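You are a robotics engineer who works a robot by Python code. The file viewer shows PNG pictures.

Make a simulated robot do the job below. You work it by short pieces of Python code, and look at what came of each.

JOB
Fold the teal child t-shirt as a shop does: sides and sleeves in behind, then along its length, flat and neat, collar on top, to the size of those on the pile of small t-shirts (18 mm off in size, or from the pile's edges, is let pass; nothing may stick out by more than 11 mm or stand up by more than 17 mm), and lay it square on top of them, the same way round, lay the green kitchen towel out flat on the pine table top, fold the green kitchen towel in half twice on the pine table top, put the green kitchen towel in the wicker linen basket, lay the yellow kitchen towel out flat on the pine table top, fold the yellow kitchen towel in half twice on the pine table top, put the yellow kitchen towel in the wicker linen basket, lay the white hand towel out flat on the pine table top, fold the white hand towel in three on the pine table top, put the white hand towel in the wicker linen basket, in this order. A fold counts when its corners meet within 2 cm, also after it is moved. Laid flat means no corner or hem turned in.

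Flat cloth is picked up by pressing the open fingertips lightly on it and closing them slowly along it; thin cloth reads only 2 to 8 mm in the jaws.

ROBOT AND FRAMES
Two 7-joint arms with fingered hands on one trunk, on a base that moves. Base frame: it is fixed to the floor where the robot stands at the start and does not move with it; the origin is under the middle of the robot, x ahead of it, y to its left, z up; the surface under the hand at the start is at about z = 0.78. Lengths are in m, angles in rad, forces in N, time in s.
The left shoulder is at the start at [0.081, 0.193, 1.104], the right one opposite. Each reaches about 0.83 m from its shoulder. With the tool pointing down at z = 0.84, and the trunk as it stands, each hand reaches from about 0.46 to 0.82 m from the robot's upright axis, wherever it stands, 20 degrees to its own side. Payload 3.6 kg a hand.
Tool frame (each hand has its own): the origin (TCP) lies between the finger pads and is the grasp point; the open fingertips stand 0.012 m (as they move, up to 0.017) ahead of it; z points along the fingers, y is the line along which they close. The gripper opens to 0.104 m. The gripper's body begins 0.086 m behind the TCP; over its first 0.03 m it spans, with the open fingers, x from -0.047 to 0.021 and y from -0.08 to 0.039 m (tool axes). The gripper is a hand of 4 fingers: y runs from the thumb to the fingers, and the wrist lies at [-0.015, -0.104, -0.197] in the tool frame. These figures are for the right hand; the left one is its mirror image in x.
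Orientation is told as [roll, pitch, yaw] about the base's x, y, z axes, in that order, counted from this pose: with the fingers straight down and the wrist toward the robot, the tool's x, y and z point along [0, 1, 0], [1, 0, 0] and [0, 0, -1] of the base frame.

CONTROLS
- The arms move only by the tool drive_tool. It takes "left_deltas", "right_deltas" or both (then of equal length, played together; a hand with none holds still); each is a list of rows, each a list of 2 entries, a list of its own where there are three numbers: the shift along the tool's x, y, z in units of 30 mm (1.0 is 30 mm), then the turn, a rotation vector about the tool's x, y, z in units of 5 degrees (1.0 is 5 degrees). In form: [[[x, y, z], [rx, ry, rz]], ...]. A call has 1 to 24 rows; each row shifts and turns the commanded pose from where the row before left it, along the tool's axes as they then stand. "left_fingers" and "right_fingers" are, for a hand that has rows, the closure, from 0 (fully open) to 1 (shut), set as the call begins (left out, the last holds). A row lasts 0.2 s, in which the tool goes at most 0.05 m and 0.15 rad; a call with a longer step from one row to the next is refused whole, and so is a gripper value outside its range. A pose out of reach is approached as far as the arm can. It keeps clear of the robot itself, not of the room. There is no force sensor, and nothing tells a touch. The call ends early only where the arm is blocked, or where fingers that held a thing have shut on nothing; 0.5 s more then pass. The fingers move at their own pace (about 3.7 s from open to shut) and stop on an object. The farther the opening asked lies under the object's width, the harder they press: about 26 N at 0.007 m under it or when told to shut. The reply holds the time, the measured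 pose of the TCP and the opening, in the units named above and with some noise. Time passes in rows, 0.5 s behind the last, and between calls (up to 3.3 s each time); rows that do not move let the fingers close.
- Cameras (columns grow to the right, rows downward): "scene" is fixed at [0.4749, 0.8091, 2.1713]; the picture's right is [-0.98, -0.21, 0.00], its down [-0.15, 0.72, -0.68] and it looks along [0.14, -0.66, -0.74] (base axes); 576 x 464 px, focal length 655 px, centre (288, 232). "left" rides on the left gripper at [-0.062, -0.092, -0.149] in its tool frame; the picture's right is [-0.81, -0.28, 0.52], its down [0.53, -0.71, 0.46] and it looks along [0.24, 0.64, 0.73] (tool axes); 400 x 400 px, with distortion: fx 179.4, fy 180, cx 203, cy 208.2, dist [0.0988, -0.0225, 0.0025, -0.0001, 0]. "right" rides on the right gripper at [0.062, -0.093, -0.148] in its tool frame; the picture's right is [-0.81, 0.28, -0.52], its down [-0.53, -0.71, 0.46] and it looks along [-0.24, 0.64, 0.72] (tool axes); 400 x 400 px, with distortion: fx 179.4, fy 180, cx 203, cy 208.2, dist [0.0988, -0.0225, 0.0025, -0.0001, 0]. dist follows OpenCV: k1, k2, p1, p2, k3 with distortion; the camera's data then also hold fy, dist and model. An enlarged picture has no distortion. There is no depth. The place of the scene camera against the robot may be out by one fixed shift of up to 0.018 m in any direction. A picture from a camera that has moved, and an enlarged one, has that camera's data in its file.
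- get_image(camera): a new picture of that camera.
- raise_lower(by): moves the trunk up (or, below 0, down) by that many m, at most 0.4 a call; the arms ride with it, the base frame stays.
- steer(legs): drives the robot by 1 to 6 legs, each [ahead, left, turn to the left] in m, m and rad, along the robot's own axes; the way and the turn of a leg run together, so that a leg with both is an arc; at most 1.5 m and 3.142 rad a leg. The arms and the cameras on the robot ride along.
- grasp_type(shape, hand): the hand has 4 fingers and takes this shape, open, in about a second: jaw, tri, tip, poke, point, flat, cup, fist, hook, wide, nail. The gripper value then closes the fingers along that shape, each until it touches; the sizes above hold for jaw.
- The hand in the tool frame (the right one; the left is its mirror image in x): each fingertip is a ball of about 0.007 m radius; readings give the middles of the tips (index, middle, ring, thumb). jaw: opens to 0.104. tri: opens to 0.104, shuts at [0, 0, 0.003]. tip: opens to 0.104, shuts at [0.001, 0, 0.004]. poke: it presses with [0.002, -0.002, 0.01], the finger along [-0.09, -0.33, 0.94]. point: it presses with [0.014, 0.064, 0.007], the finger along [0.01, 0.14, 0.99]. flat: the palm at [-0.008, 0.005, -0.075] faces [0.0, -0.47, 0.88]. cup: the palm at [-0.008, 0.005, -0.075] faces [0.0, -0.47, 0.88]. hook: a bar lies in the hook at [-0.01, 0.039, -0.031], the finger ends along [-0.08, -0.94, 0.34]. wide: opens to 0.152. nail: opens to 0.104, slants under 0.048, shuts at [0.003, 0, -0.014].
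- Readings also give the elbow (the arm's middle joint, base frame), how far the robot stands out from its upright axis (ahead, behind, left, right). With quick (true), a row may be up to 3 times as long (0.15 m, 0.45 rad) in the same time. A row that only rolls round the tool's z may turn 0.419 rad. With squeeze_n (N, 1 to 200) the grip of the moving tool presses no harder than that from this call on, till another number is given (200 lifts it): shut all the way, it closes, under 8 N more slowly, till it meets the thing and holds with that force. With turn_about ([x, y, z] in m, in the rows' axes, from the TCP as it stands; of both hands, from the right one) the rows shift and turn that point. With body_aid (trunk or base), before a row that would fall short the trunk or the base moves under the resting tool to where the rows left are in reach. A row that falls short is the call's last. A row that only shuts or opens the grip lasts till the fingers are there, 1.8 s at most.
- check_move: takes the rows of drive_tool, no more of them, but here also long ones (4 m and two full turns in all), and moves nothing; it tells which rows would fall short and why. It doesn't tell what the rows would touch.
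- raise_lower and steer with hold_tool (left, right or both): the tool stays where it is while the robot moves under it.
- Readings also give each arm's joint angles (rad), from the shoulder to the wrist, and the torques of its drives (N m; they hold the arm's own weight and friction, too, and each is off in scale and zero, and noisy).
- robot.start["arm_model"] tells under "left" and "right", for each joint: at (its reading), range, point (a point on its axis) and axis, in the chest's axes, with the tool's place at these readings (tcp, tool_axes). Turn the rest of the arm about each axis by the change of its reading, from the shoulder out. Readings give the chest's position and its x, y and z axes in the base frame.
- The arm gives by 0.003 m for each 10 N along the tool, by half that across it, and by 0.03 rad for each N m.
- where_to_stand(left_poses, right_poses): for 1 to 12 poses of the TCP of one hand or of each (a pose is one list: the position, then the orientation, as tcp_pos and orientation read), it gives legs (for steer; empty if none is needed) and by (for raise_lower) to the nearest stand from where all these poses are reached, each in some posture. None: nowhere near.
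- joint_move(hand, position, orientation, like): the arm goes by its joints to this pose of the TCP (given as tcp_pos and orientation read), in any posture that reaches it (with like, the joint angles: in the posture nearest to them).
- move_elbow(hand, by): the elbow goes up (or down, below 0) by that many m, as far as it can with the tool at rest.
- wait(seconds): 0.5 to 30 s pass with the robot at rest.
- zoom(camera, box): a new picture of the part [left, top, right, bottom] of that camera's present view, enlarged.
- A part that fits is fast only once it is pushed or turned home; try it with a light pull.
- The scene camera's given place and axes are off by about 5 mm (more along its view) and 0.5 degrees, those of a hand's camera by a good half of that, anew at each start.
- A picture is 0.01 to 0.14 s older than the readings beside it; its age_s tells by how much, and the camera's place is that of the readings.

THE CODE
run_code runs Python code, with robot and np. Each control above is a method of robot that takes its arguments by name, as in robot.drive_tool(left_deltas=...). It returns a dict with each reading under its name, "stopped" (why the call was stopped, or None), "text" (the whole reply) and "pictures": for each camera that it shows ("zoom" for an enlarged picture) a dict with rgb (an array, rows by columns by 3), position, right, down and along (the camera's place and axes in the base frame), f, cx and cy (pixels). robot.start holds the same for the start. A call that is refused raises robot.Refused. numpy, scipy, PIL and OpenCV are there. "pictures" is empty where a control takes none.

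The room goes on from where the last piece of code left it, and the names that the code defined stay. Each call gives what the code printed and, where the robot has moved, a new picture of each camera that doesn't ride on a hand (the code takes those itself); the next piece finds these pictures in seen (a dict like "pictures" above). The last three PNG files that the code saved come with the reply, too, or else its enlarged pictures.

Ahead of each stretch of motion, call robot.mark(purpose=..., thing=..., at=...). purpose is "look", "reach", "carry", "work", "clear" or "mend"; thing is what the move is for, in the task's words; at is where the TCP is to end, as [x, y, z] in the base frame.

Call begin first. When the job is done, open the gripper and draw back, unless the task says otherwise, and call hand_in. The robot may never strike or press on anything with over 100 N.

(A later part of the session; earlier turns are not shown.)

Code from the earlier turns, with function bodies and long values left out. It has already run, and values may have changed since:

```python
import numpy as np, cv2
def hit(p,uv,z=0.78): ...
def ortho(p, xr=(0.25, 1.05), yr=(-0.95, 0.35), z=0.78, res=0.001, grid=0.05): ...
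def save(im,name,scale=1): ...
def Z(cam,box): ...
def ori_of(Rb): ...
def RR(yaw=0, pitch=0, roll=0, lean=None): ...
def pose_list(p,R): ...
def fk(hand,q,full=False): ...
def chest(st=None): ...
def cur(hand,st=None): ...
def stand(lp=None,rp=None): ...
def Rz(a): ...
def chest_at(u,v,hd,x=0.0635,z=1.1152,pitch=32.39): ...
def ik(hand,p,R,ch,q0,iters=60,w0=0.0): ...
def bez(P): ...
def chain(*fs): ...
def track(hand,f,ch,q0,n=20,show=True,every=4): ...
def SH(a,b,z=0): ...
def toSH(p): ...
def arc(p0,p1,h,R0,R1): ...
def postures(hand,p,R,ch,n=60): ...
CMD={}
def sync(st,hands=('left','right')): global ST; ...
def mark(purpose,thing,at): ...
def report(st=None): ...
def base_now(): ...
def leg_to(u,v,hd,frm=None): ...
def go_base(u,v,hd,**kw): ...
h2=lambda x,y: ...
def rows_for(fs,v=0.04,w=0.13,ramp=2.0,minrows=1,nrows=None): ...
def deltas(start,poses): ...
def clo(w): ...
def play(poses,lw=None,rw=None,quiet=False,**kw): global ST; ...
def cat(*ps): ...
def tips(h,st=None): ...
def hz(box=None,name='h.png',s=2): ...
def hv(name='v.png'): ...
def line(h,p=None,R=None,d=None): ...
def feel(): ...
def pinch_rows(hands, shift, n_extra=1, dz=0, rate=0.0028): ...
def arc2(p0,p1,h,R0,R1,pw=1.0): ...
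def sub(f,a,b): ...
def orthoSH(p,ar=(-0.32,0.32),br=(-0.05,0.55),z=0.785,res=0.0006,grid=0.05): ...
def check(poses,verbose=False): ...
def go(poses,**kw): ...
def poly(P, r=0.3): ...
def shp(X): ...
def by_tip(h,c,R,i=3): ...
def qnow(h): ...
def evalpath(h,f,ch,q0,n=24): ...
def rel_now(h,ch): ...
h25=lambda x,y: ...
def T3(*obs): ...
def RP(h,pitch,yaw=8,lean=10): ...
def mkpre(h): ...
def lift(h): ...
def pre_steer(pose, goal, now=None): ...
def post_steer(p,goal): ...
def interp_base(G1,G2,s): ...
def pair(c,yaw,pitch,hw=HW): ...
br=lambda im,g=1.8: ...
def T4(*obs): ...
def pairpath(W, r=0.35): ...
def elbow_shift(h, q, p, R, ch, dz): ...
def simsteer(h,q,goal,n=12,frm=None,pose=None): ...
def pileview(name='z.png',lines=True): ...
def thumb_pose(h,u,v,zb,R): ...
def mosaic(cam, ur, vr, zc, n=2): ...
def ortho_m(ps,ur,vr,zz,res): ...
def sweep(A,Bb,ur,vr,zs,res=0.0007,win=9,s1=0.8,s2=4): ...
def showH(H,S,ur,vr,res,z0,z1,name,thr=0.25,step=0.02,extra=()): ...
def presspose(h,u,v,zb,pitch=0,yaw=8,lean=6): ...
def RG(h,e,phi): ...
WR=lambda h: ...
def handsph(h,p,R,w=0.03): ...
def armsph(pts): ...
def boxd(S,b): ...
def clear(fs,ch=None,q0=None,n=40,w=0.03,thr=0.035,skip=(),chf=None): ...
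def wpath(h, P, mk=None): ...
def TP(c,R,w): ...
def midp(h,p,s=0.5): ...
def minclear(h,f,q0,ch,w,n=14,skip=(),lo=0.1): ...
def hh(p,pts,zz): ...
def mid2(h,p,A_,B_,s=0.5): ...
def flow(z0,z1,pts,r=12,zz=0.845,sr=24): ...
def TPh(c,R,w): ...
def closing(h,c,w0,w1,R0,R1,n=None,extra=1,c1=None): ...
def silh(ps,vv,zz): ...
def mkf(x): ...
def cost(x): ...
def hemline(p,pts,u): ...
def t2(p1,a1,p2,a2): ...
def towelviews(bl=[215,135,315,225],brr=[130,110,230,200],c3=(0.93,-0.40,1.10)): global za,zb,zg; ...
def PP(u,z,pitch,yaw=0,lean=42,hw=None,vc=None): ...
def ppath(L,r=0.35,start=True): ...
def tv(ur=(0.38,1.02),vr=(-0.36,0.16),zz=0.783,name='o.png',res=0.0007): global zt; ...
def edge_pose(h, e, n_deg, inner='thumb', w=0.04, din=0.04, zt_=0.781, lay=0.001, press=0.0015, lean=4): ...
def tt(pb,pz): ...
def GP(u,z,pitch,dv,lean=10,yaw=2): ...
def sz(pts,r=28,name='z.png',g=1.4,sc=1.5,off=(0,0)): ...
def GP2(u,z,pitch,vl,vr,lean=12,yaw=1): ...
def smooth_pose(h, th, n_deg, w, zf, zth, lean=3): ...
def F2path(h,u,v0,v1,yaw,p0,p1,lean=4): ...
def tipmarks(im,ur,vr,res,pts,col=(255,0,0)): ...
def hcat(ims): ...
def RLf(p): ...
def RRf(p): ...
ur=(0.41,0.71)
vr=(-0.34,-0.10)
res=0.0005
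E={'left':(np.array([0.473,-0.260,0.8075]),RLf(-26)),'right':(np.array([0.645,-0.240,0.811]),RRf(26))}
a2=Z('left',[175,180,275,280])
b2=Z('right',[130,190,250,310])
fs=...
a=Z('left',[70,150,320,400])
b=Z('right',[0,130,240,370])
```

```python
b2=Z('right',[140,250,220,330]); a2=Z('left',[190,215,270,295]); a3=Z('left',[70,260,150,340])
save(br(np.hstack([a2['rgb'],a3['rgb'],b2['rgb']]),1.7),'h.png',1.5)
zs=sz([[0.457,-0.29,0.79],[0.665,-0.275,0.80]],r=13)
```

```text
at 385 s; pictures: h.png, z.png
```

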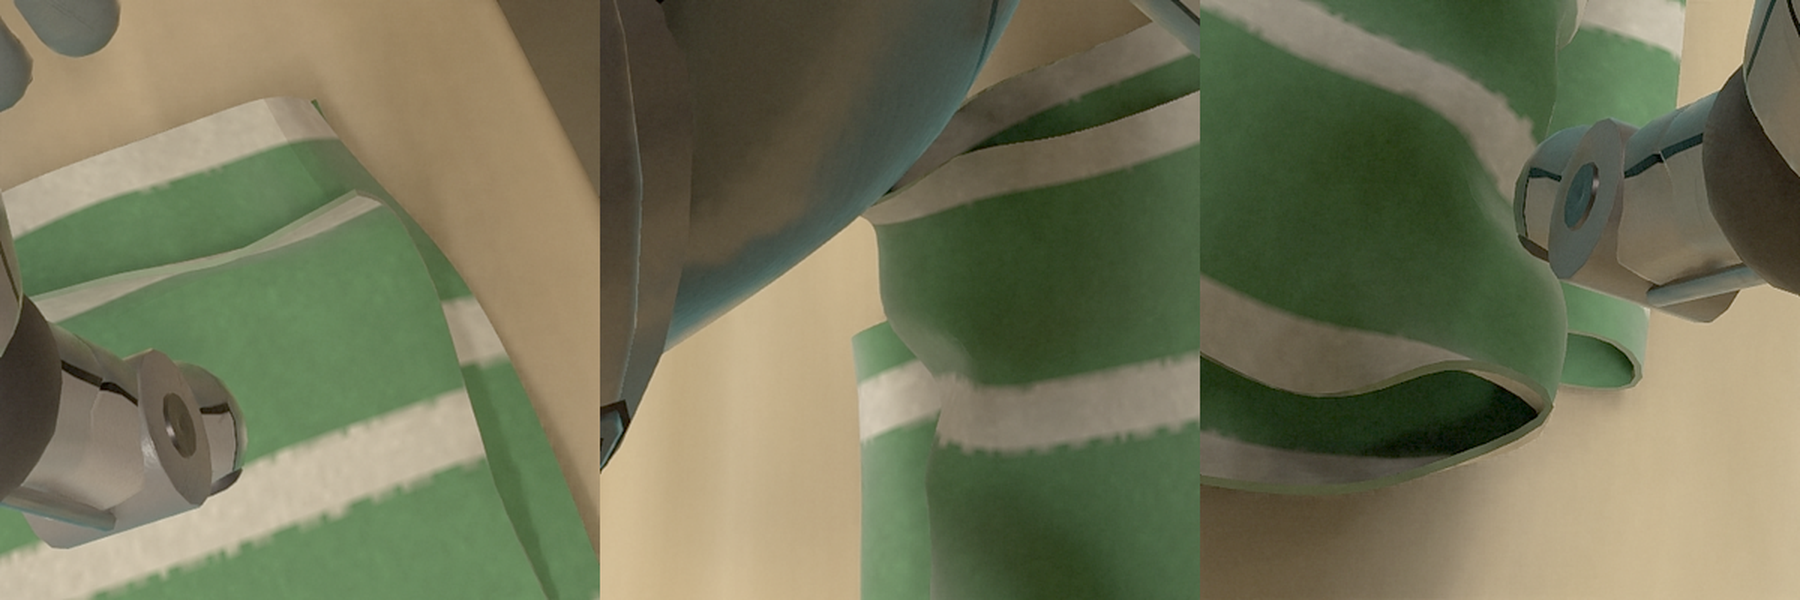

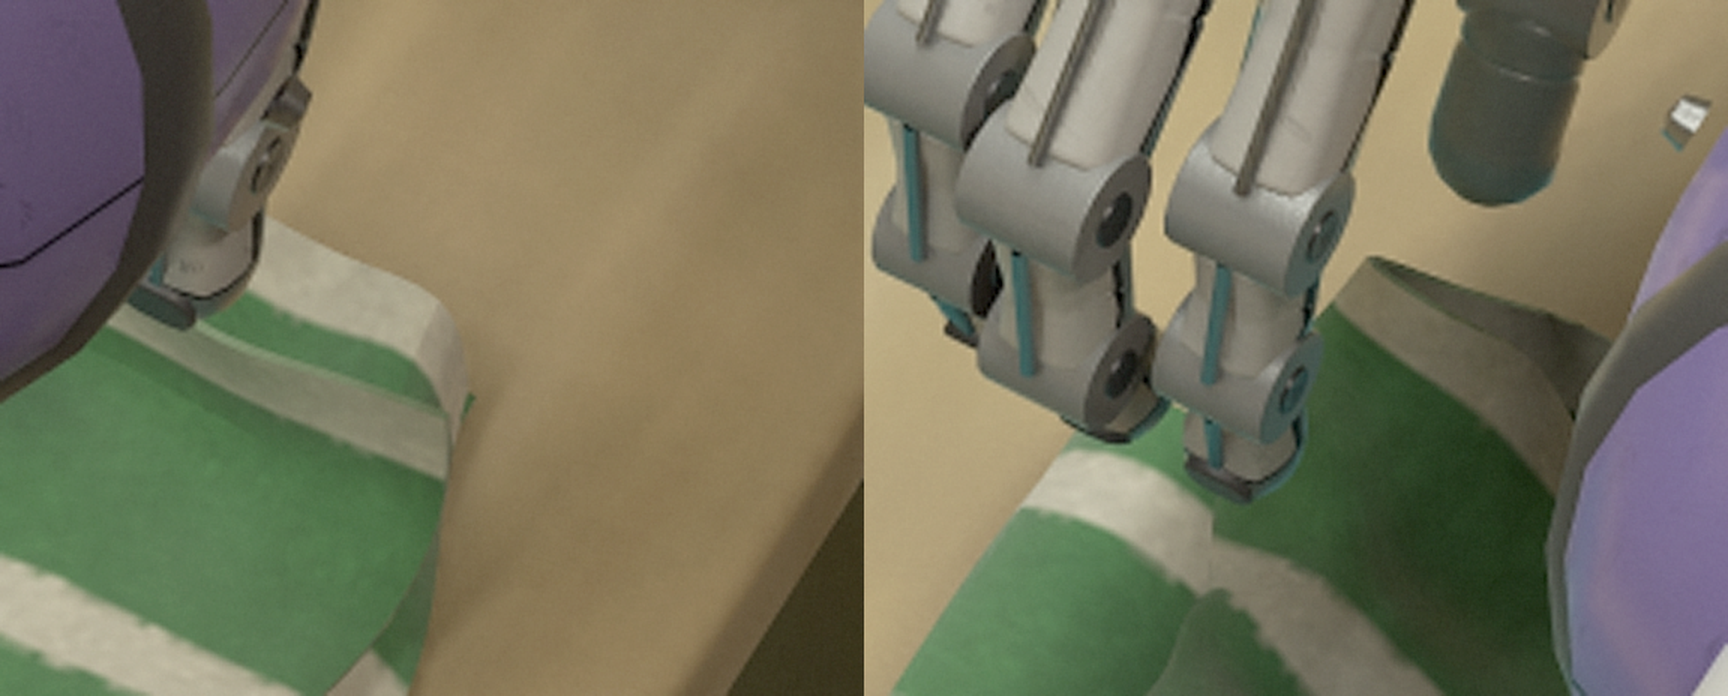

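```python
k=1.5
print('bottom corner',T4((a2,(316/k,101/k)),(zs[0],(474/k,397/k))))
print('inner flap corner',T4((a2,(308/k,100/k)),(zs[0],(468/k,385/k))))
print('outer flap corner',T4((a2,(355/k,190/k)),(zs[0],(447/k,415/k))))
print('flap far apex',T4((b2,((1552-1200)/k,407/k)),(zs[1],((1372-864)/k,257/k))), T4((b2,((1552-1200)/k,407/k)),(a3,((868-600)/k,208/k))))
print('lower far apex',T4((b2,((1642-1200)/k,368/k)),(a3,((853-600)/k,338/k))))
print('flap far top',hit(b2,np.array([[1465-1200,362]])/k,0.81).round(4))
```

```text
bottom corner (array([ 0.4549, -0.2982,  0.7767]), [[-1.5, 0.8], [2.6, 1.1]])
inner flap corner (array([ 0.456 , -0.2987,  0.7776]), [[-1.4, 0.8], [2.5, 1.1]])
outer flap corner (array([ 0.4504, -0.2701,  0.8037]), [[-2.1, 1.1], [3.1, 1.4]])
flap far apex (array([ 0.6612, -0.2859,  0.8106]), [[7.2, 1.8], [6.5, 5.6]]) (array([ 0.659 , -0.2866,  0.8081]), [[-8.4, 4.9], [-5.8, 5.3]])
lower far apex (array([ 0.6807, -0.2696,  0.7921]), [[-3.1, 1.8], [-2.5, 2.3]])
flap far top [[ 0.6459 -0.2843  0.81  ]]
at 385 s; pictures: none, as the robot has not moved
```

```python
RLs=RLf(4); RRs=RRf(28)
cl=[np.array([0.464,-0.250,0.803]),np.array([0.463,-0.258,0.7965]),np.array([0.461,-0.279,0.7955]),np.array([0.461,-0.281,0.7925])]
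cr=[np.array([0.644,-0.312,0.835]),np.array([0.644,-0.306,0.803]),np.array([0.644,-0.276,0.8035])]
fs={'left':poly([CMD['left']]+[TPh(c,RLs,0.05) for c in cl],0.4),'right':poly([CMD['right']]+[TPh(c,RRs,0.034) for c in cr],0.4)}
clear(fs,skip=('green','table'),w=0.04)
mark('work','green kitchen towel',[0.55,-0.28,0.80])
go(rows_for(fs,v=0.016),rw=0.034)
a2=Z('left',[170,200,290,320]); b2=Z('right',[130,190,250,310]); save(br(np.hstack([a2['rgb'],b2['rgb']]),1.7),'h.png',2)
zs=sz([[0.457,-0.29,0.79],[0.655,-0.265,0.80]],r=18)
```

```text
left err 0.0 margin 0.57 (1.0, 2) q [ 1.85  0.17 -1.62  1.62  1.38 -0.78 -0.05] el [0.42 0.09 1.02] | 
right err 0.0 margin 0.48 (0.7, 4) q [ 1.63  0.57 -1.04  0.84  2.25 -1.34 -1.53] el [ 0.37 -0.47  0.99] | 
  arms apart 0.063@0.00 #7 #12
l [ 0.4656 -0.3131  0.7984] d [2.2 0.3 0.6] ang 0.2 w 0.0503 q [ 1.86  0.17 -1.62  1.62  1.39 -0.77 -0.06] el [0.42 0.09 1.02]
r [ 0.6466 -0.255   0.8184] d [1.  0.6 0.6] ang 0.2 w 0.0351 q [ 1.64  0.56 -1.04  0.83  2.25 -1.34 -1.53] el [ 0.37 -0.47  0.99]
base [ 0.043 -0.129] -0.3 chest [ 0.107 -0.129  1.117] t 387.3
at 387 s; pictures: scene, h.png, z.png
```

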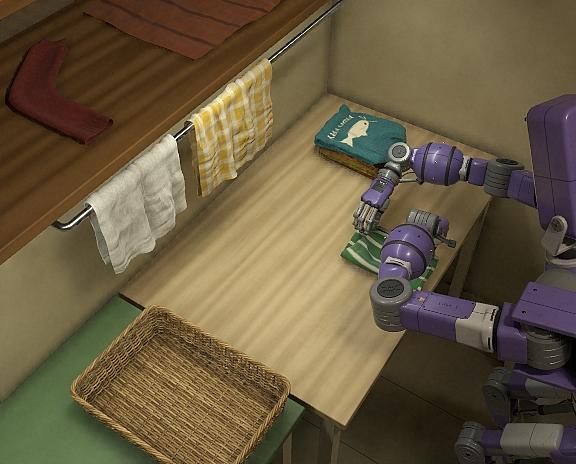

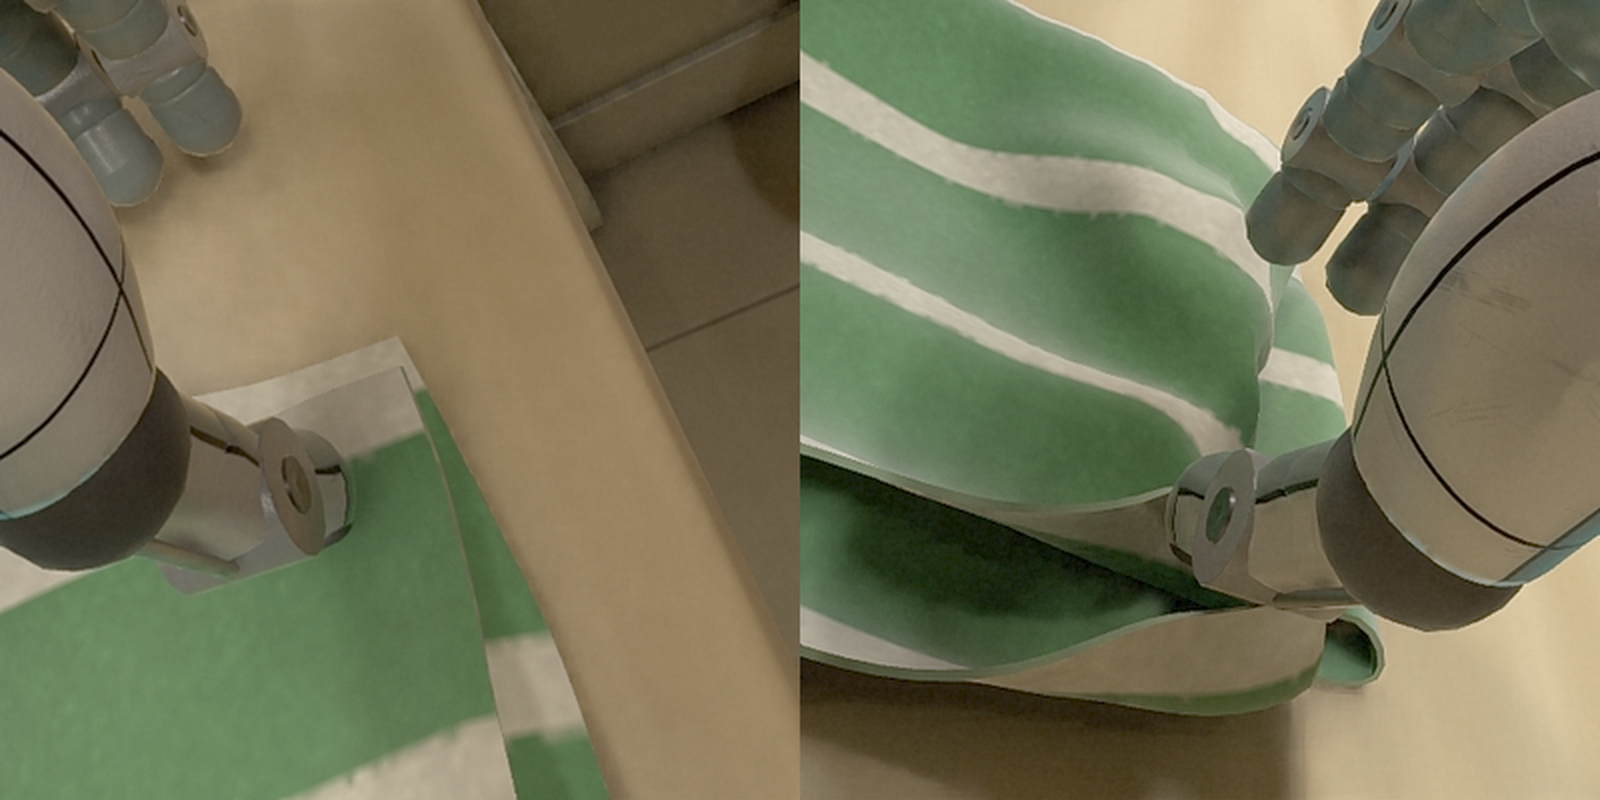

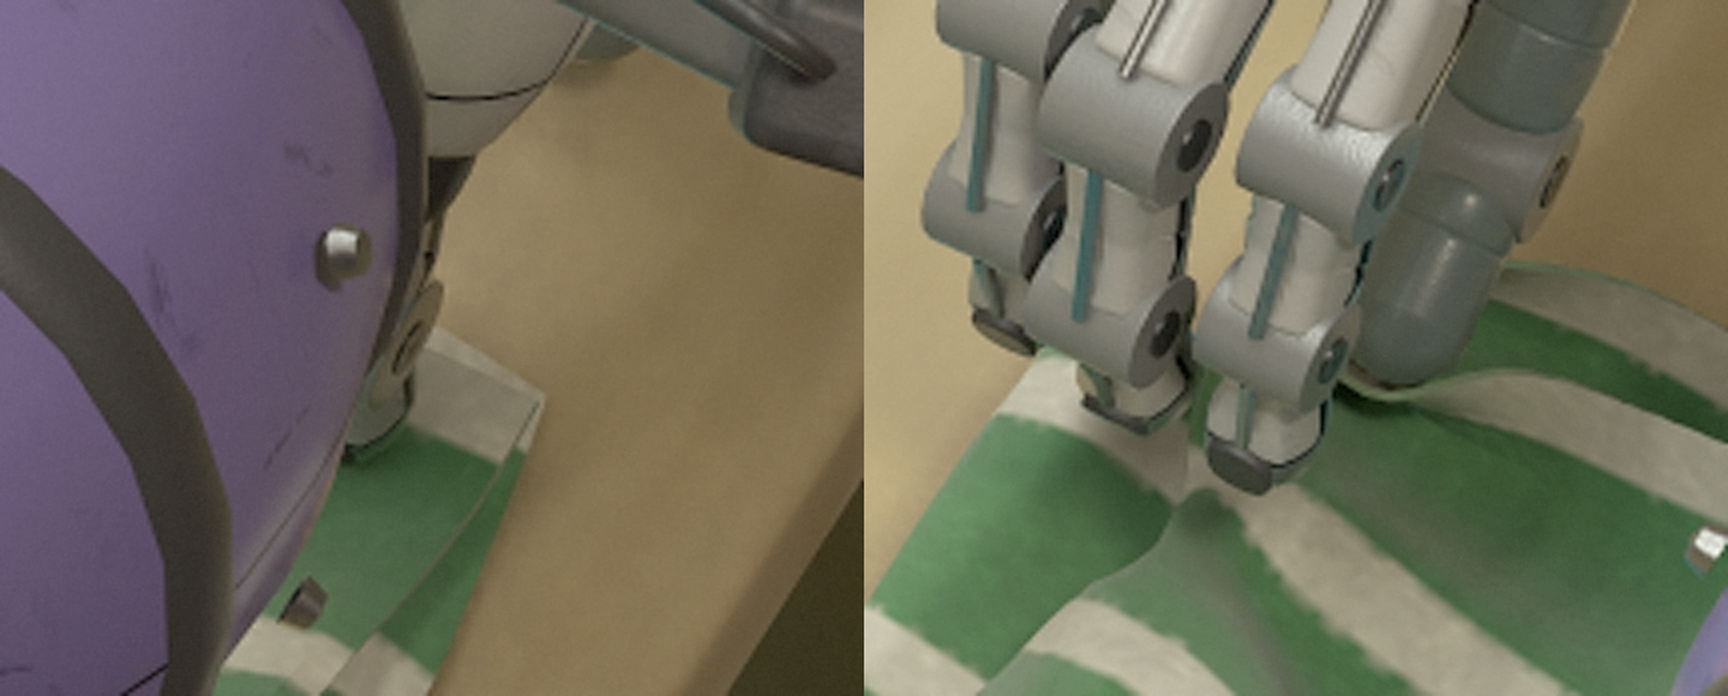

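```python
print('top',T4((a2,(403/2,368/2)),(zs[0],(541/1.5,402/1.5))),'inner',T4((a2,(398/2,338/2)),(zs[0],(545/1.5,394/1.5))))
for zz in (0.792,0.80,0.81): print(zz,hit(b2,np.array([[1322-800,622],[1318-800,670],[1382-800,650],[1200-800,715],[1000-800,680]])/2,zz).round(3)[:,:2].tolist())
a=Z('left',[40,200,300,400]); b=Z('right',[0,130,240,370])
save(br(np.hstack([a['rgb'],b['rgb']]),1.6),'h.png',2)
save(hcat([br(ortho(a,ur,vr,0.79,res,0.02),1.5),br(ortho(b,ur,vr,0.79,res,0.02),1.5)]),'o.png',1.3)
print(tips('right').round(4),tips('left').round(4))
```

```text
top (array([ 0.447 , -0.2963,  0.7827]), [[-0.7, 0.1], [0.9, 0.8]]) inner (array([ 0.4493, -0.307 ,  0.7721]), [[-1.1, 0.1], [1.5, 1.3]])
0.792 [[0.669, -0.27], [0.667, -0.279], [0.68, -0.27], [0.648, -0.294], [0.62, -0.3]]
0.8 [[0.663, -0.278], [0.661, -0.287], [0.673, -0.279], [0.643, -0.301], [0.617, -0.307]]
0.81 [[0.655, -0.289], [0.654, -0.297], [0.665, -0.29], [0.637, -0.31], [0.614, -0.315]]
[[ 0.6411 -0.2318  0.8272]
 [ 0.6589 -0.2312  0.8253]
 [ 0.6757 -0.2344  0.8286]
 [ 0.6449 -0.2753  0.8049]] [[ 0.4611 -0.3458  0.7974]
 [ 0.4786 -0.3443  0.7965]
 [ 0.4949 -0.344   0.7993]
 [ 0.463  -0.279   0.7936]]
at 387 s; pictures: h.png, o.png
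```

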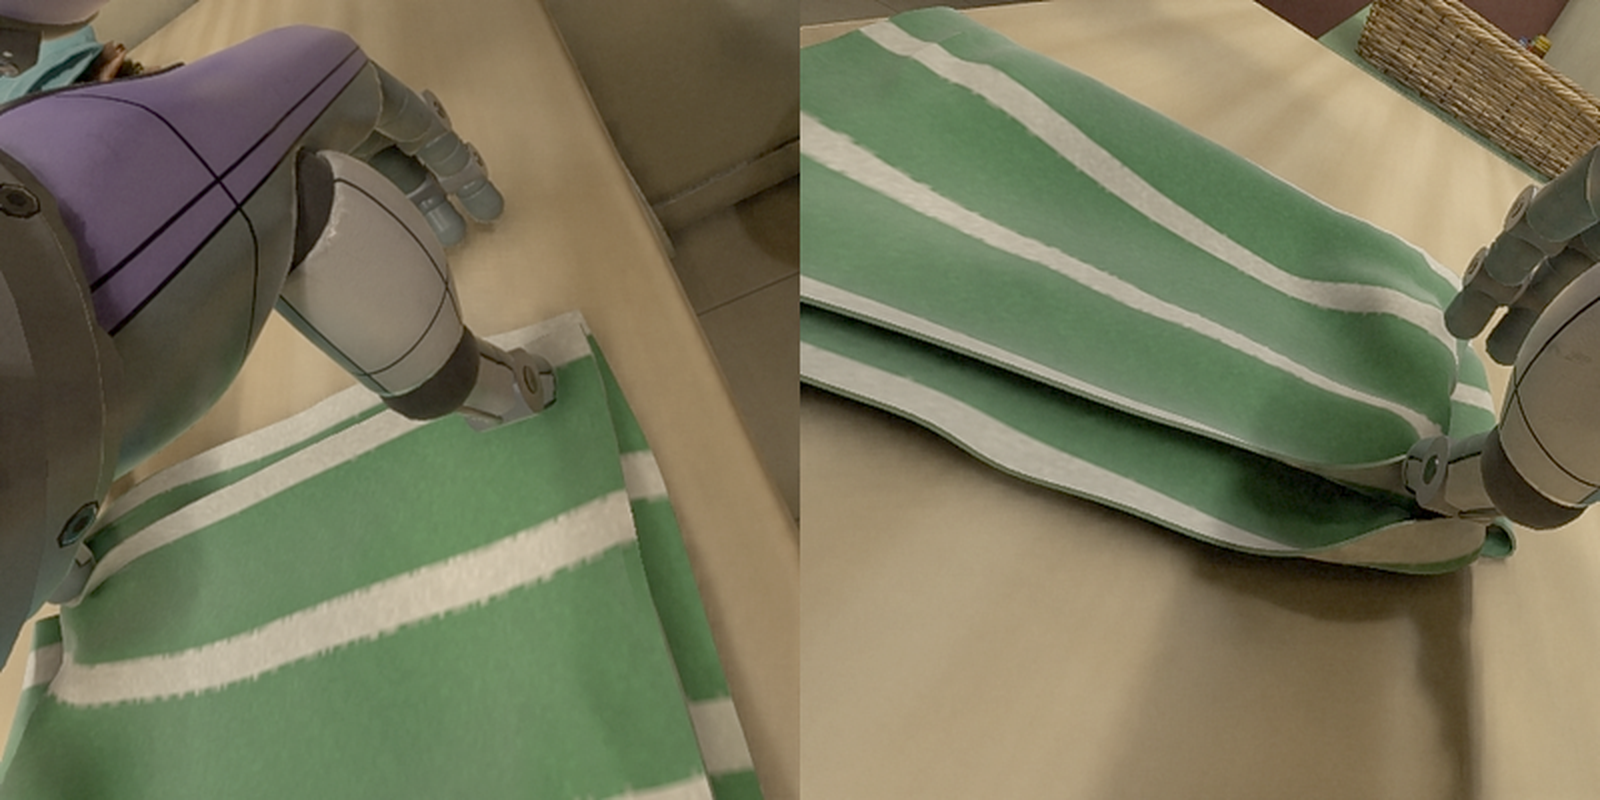

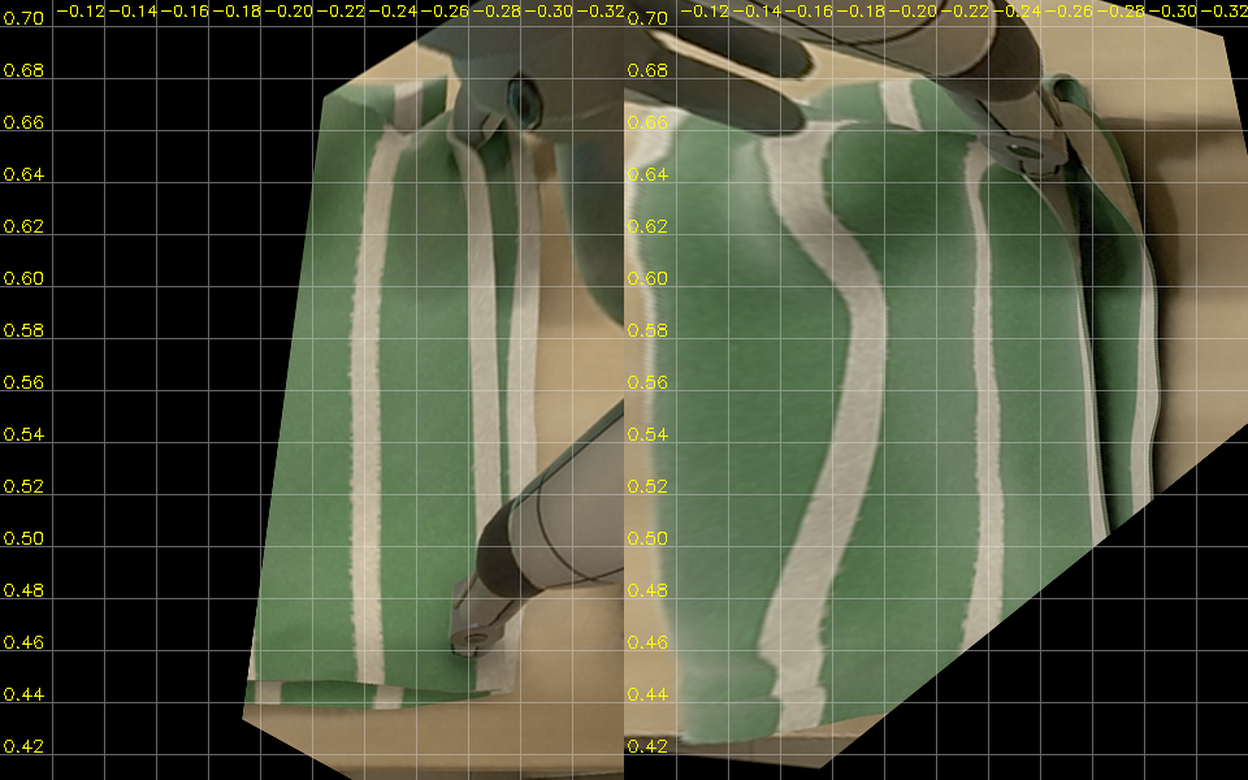

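```python
c=cr[-1]
rows=closing('right',c,0.034,0.0,RRs,RRf(22),extra=2,c1=c+[0.003,0.006,0.0])
n=len(rows); fl=line('left',d=[0,0,0.014])
go({'right':rows,'left':[fl(min(1,max(0,(i-3)/(n-4)))) for i in range(n)]},rw=0.0,quiet=True)
feel()
p0,R0_=CMD['right']
go(rows_for({'right':bez([CMD['right'],(p0+[0.004,0.004,0.012],R0_),(p0+[0.013,0.008,0.003],R0_)])},v=0.008))
a2=Z('left',[170,200,290,320]); b2=Z('right',[130,190,250,310]); save(br(np.hstack([a2['rgb'],b2['rgb']]),1.7),'h.png',2)
zs=sz([[0.457,-0.29,0.79],[0.655,-0.265,0.80]],r=18)
a=Z('left',[40,200,300,400]); b=Z('right',[0,130,240,370])
save(hcat([br(ortho(a,ur,vr,0.79,res,0.02),1.5),br(ortho(b,ur,vr,0.79,res,0.02),1.5)]),'o.png',1.3)
```

```text
l tips [[-6.6, 32.1, 3.7], [10.9, 31.8, 3.6], [27.1, 32.9, 0.1], [-0.2, -33.0, 3.0]] tq [15.51, -1.3, 6.81, 1.78, 0.35, 0.72, 0.08] tipz [0.804  0.8032 0.8059 0.7996]
r tips [[5.8, 0.5, 4.1], [-10.6, -0.3, 3.8], [-26.9, 0.5, 1.5], [-1.8, -2.5, 1.1]] tq [14.12, 2.25, 4.07, 3.62, 0.88, 0.0, 0.1] tipz [0.7992 0.7984 0.8    0.8005]
l [ 0.4652 -0.3129  0.8119] d [1.8 0.5 0.1] ang 0.1 w 0.0507 q [ 1.87  0.18 -1.6   1.64  1.4  -0.79 -0.05] el [0.43 0.09 1.02]
r [ 0.6616 -0.2553  0.8122] d [1.  0.6 0. ] ang 0.2 w 0.0 q [ 1.7   0.5  -1.09  0.73  2.16 -1.36 -1.51] el [ 0.39 -0.45  1.  ]
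base [ 0.043 -0.129] -0.3 chest [ 0.107 -0.129  1.117] t 391.6
at 392 s; pictures: scene, h.png, z.png, o.png
```

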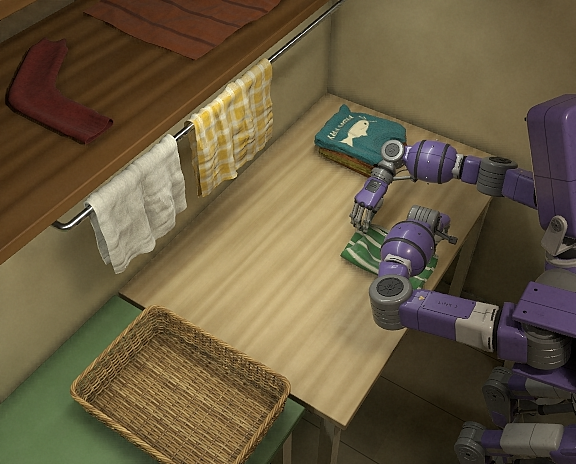

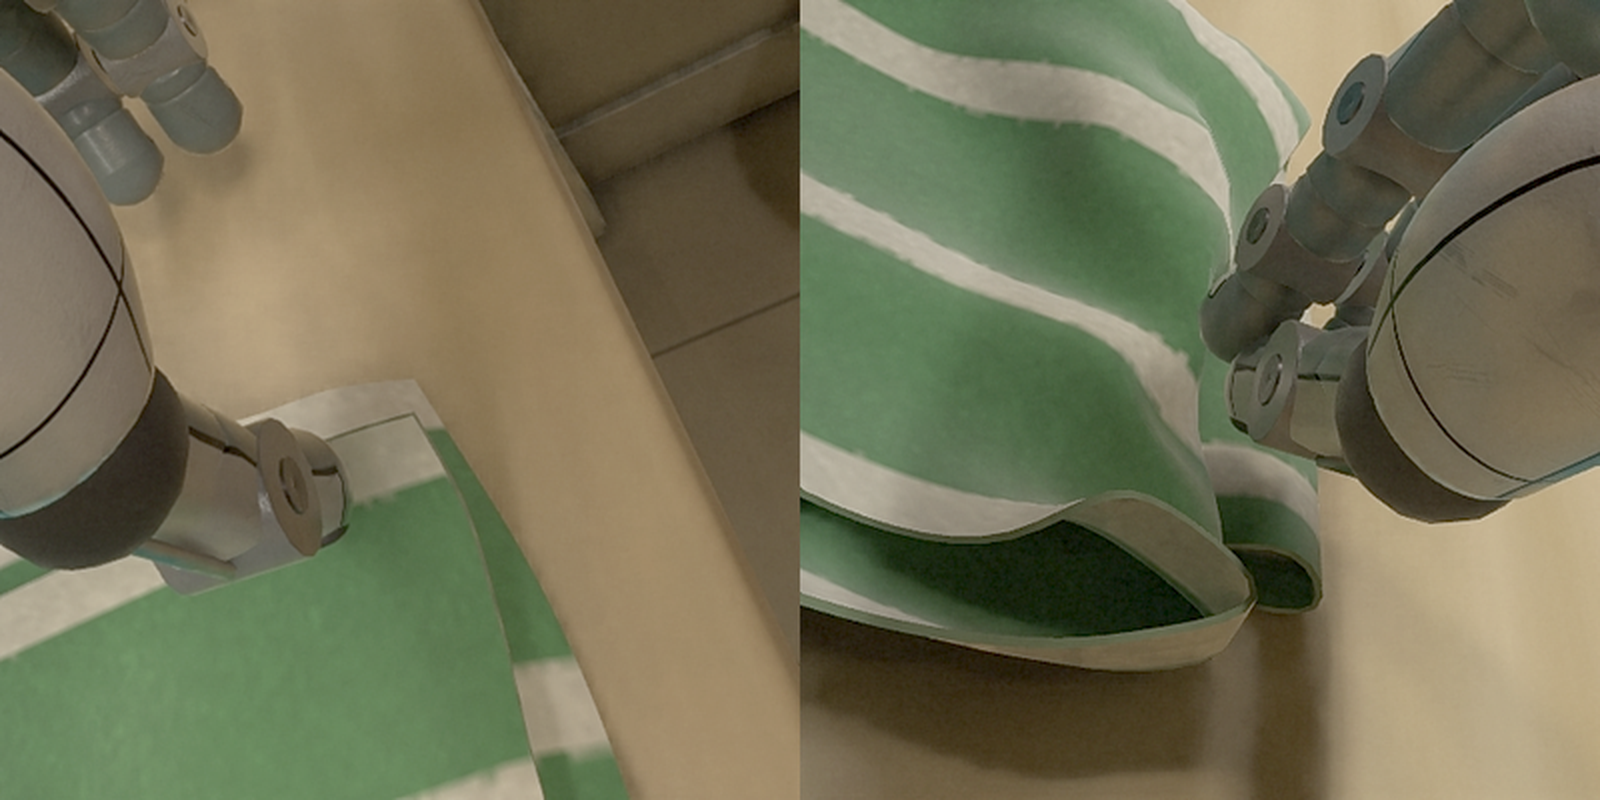

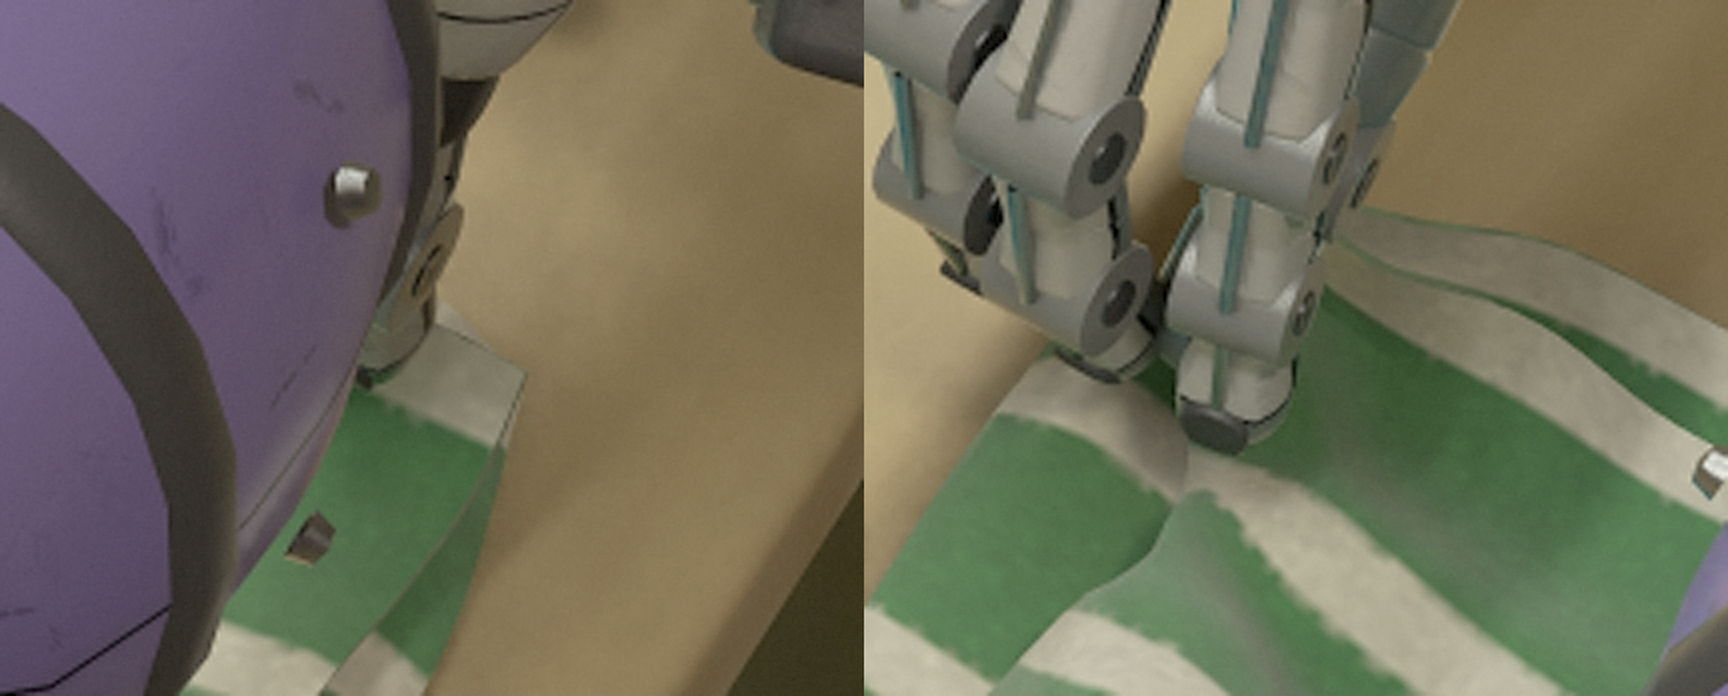

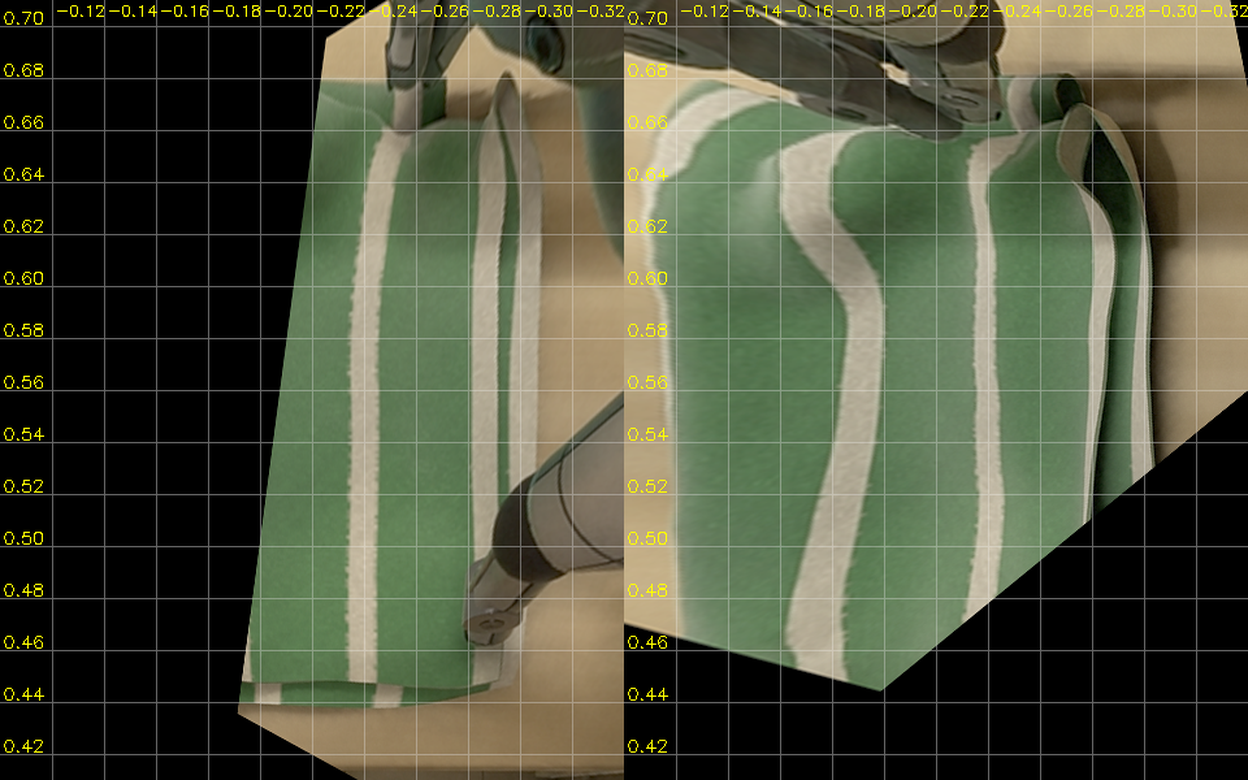

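```python
RRs=RRf(30)
cr=[np.array([0.655,-0.275,0.832]),np.array([0.647,-0.322,0.828]),np.array([0.647,-0.318,0.7895]),np.array([0.647,-0.288,0.7895]),np.array([0.647,-0.282,0.803])]
fs={'right':poly([CMD['right']]+[TPh(c,RRs,0.04) for c in cr],0.35)}
clear(fs,skip=('green','table'),w=0.04)
mark('mend','green kitchen towel',[0.66,-0.265,0.81])
go(rows_for(fs,v=0.014),rw=0.04)
b2=Z('right',[130,190,250,310]); a2=Z('left',[60,240,160,340]); save(br(np.hstack([a2['rgb'],b2['rgb']]),1.7),'h.png',2)
zs=sz([[0.655,-0.265,0.80]],r=18)
```

```text
right err 0.0 margin 0.33 (0.62, 4) q [ 1.63  0.55 -1.01  0.78  2.26 -1.38 -1.57] el [ 0.38 -0.46  0.98] | pile 0.024@0.68#13
l [ 0.4652 -0.3128  0.8118] d [1.7 0.6 0. ] ang 0.2 w 0.0507 q [ 1.87  0.18 -1.61  1.64  1.4  -0.79 -0.05] el [0.43 0.09 1.02]
r [ 0.6503 -0.2594  0.8196] d [1.6 0.1 0.1] ang 0.3 w 0.0406 q [ 1.63  0.54 -1.    0.76  2.25 -1.38 -1.57] el [ 0.38 -0.46  0.98]
base [ 0.043 -0.129] -0.3 chest [ 0.107 -0.129  1.117] t 394.5
at 395 s; pictures: scene, h.png, z.png
```

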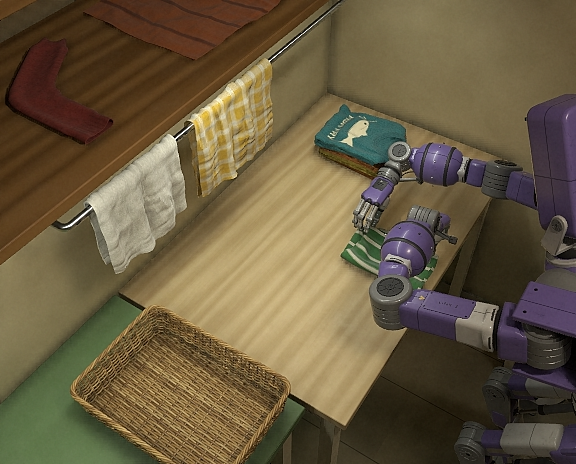

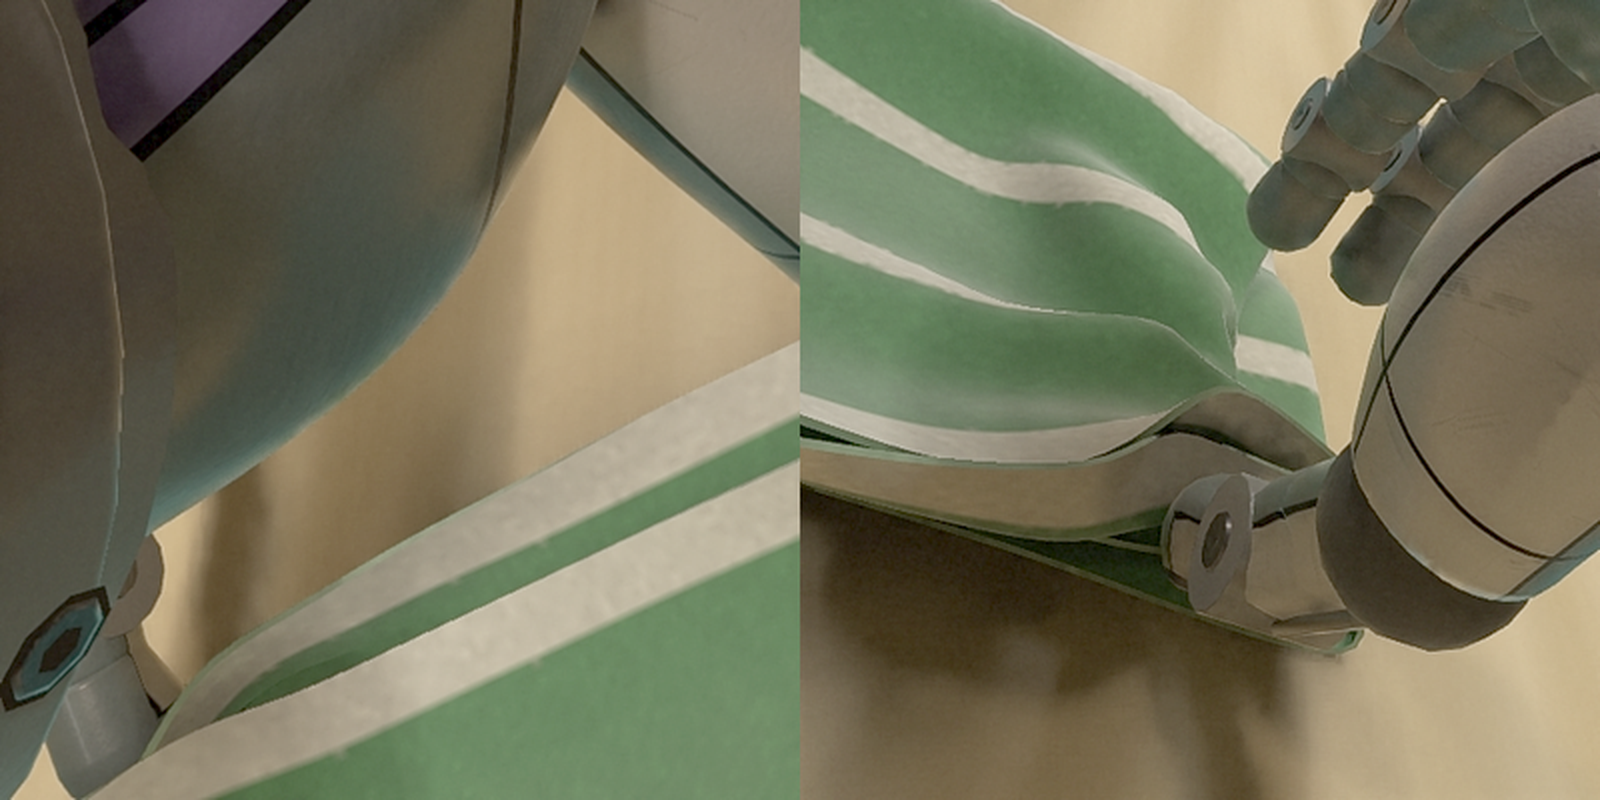

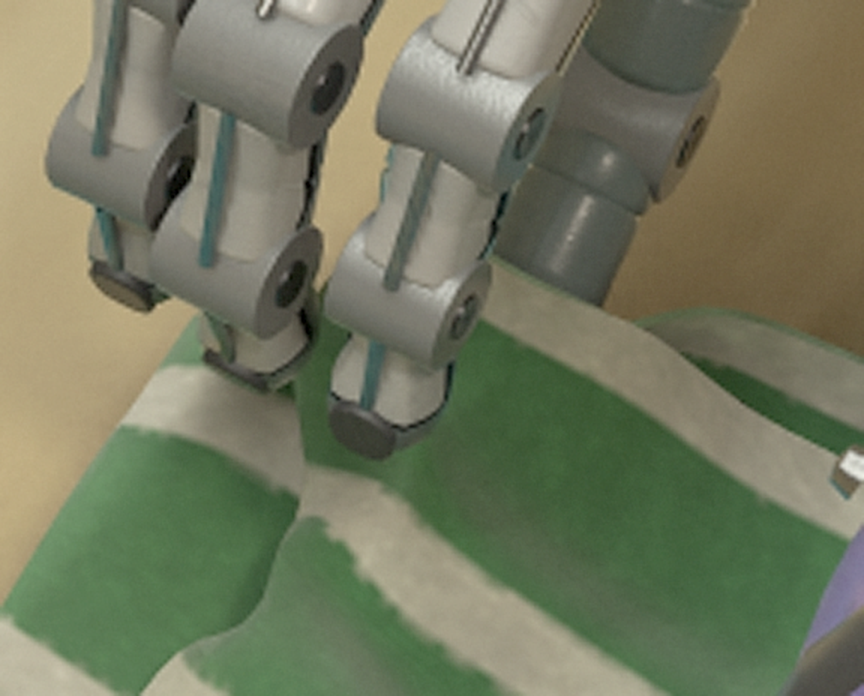

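```python
c=cr[-1]
go({'right':closing('right',c,0.04,0.0,RRs,RRf(30),extra=2,c1=c+[0.002,0.006,0.002])},rw=0.0,quiet=True)
feel()
p0,R0_=CMD['right']
go(rows_for({'right':bez([CMD['right'],(p0+[0.005,0.005,0.008],R0_),(p0+[0.015,0.011,0.0],R0_)])},v=0.008))
a2=Z('left',[170,200,290,320]); b2=Z('right',[130,190,250,310]); save(br(np.hstack([a2['rgb'],b2['rgb']]),1.7),'h.png',2)
zs=sz([[0.457,-0.29,0.79],[0.655,-0.245,0.80]],r=20)
a=Z('left',[40,200,300,400]); b=Z('right',[0,130,240,370])
save(hcat([br(ortho(a,ur,vr,0.79,res,0.02),1.5),br(ortho(b,ur,vr,0.79,res,0.02),1.5)]),'o.png',1.3)
```

```text
l tips [[-6.6, 32.1, 3.7], [10.9, 31.8, 3.6], [27.1, 32.9, 0.1], [-0.2, -33.0, 3.0]] tq [15.13, -1.36, 6.69, 1.77, 0.35, 0.72, 0.09] tipz [0.8039 0.8031 0.8058 0.7995]
r tips [[6.2, 1.8, 4.6], [-10.9, 0.1, 3.5], [-28.2, -0.5, -0.1], [0.0, -8.9, 4.4]] tq [14.24, 2.74, 3.38, 4.02, 0.94, -0.13, 0.11] tipz [0.8013 0.8006 0.8027 0.7959]
l [ 0.4652 -0.3128  0.8119] d [1.7 0.6 0.1] ang 0.2 w 0.0507 q [ 1.87  0.18 -1.61  1.64  1.4  -0.79 -0.05] el [0.43 0.09 1.02]
r [ 0.6654 -0.2591  0.8114] d [ 0.9  0.7 -0.1] ang 0.2 w 0.0 q [ 1.69  0.42 -0.99  0.51  2.22 -1.47 -1.67] el [ 0.4  -0.43  0.99]
base [ 0.043 -0.129] -0.3 chest [ 0.107 -0.129  1.117] t 398.5
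at 399 s; pictures: scene, h.png, z.png, o.png
```

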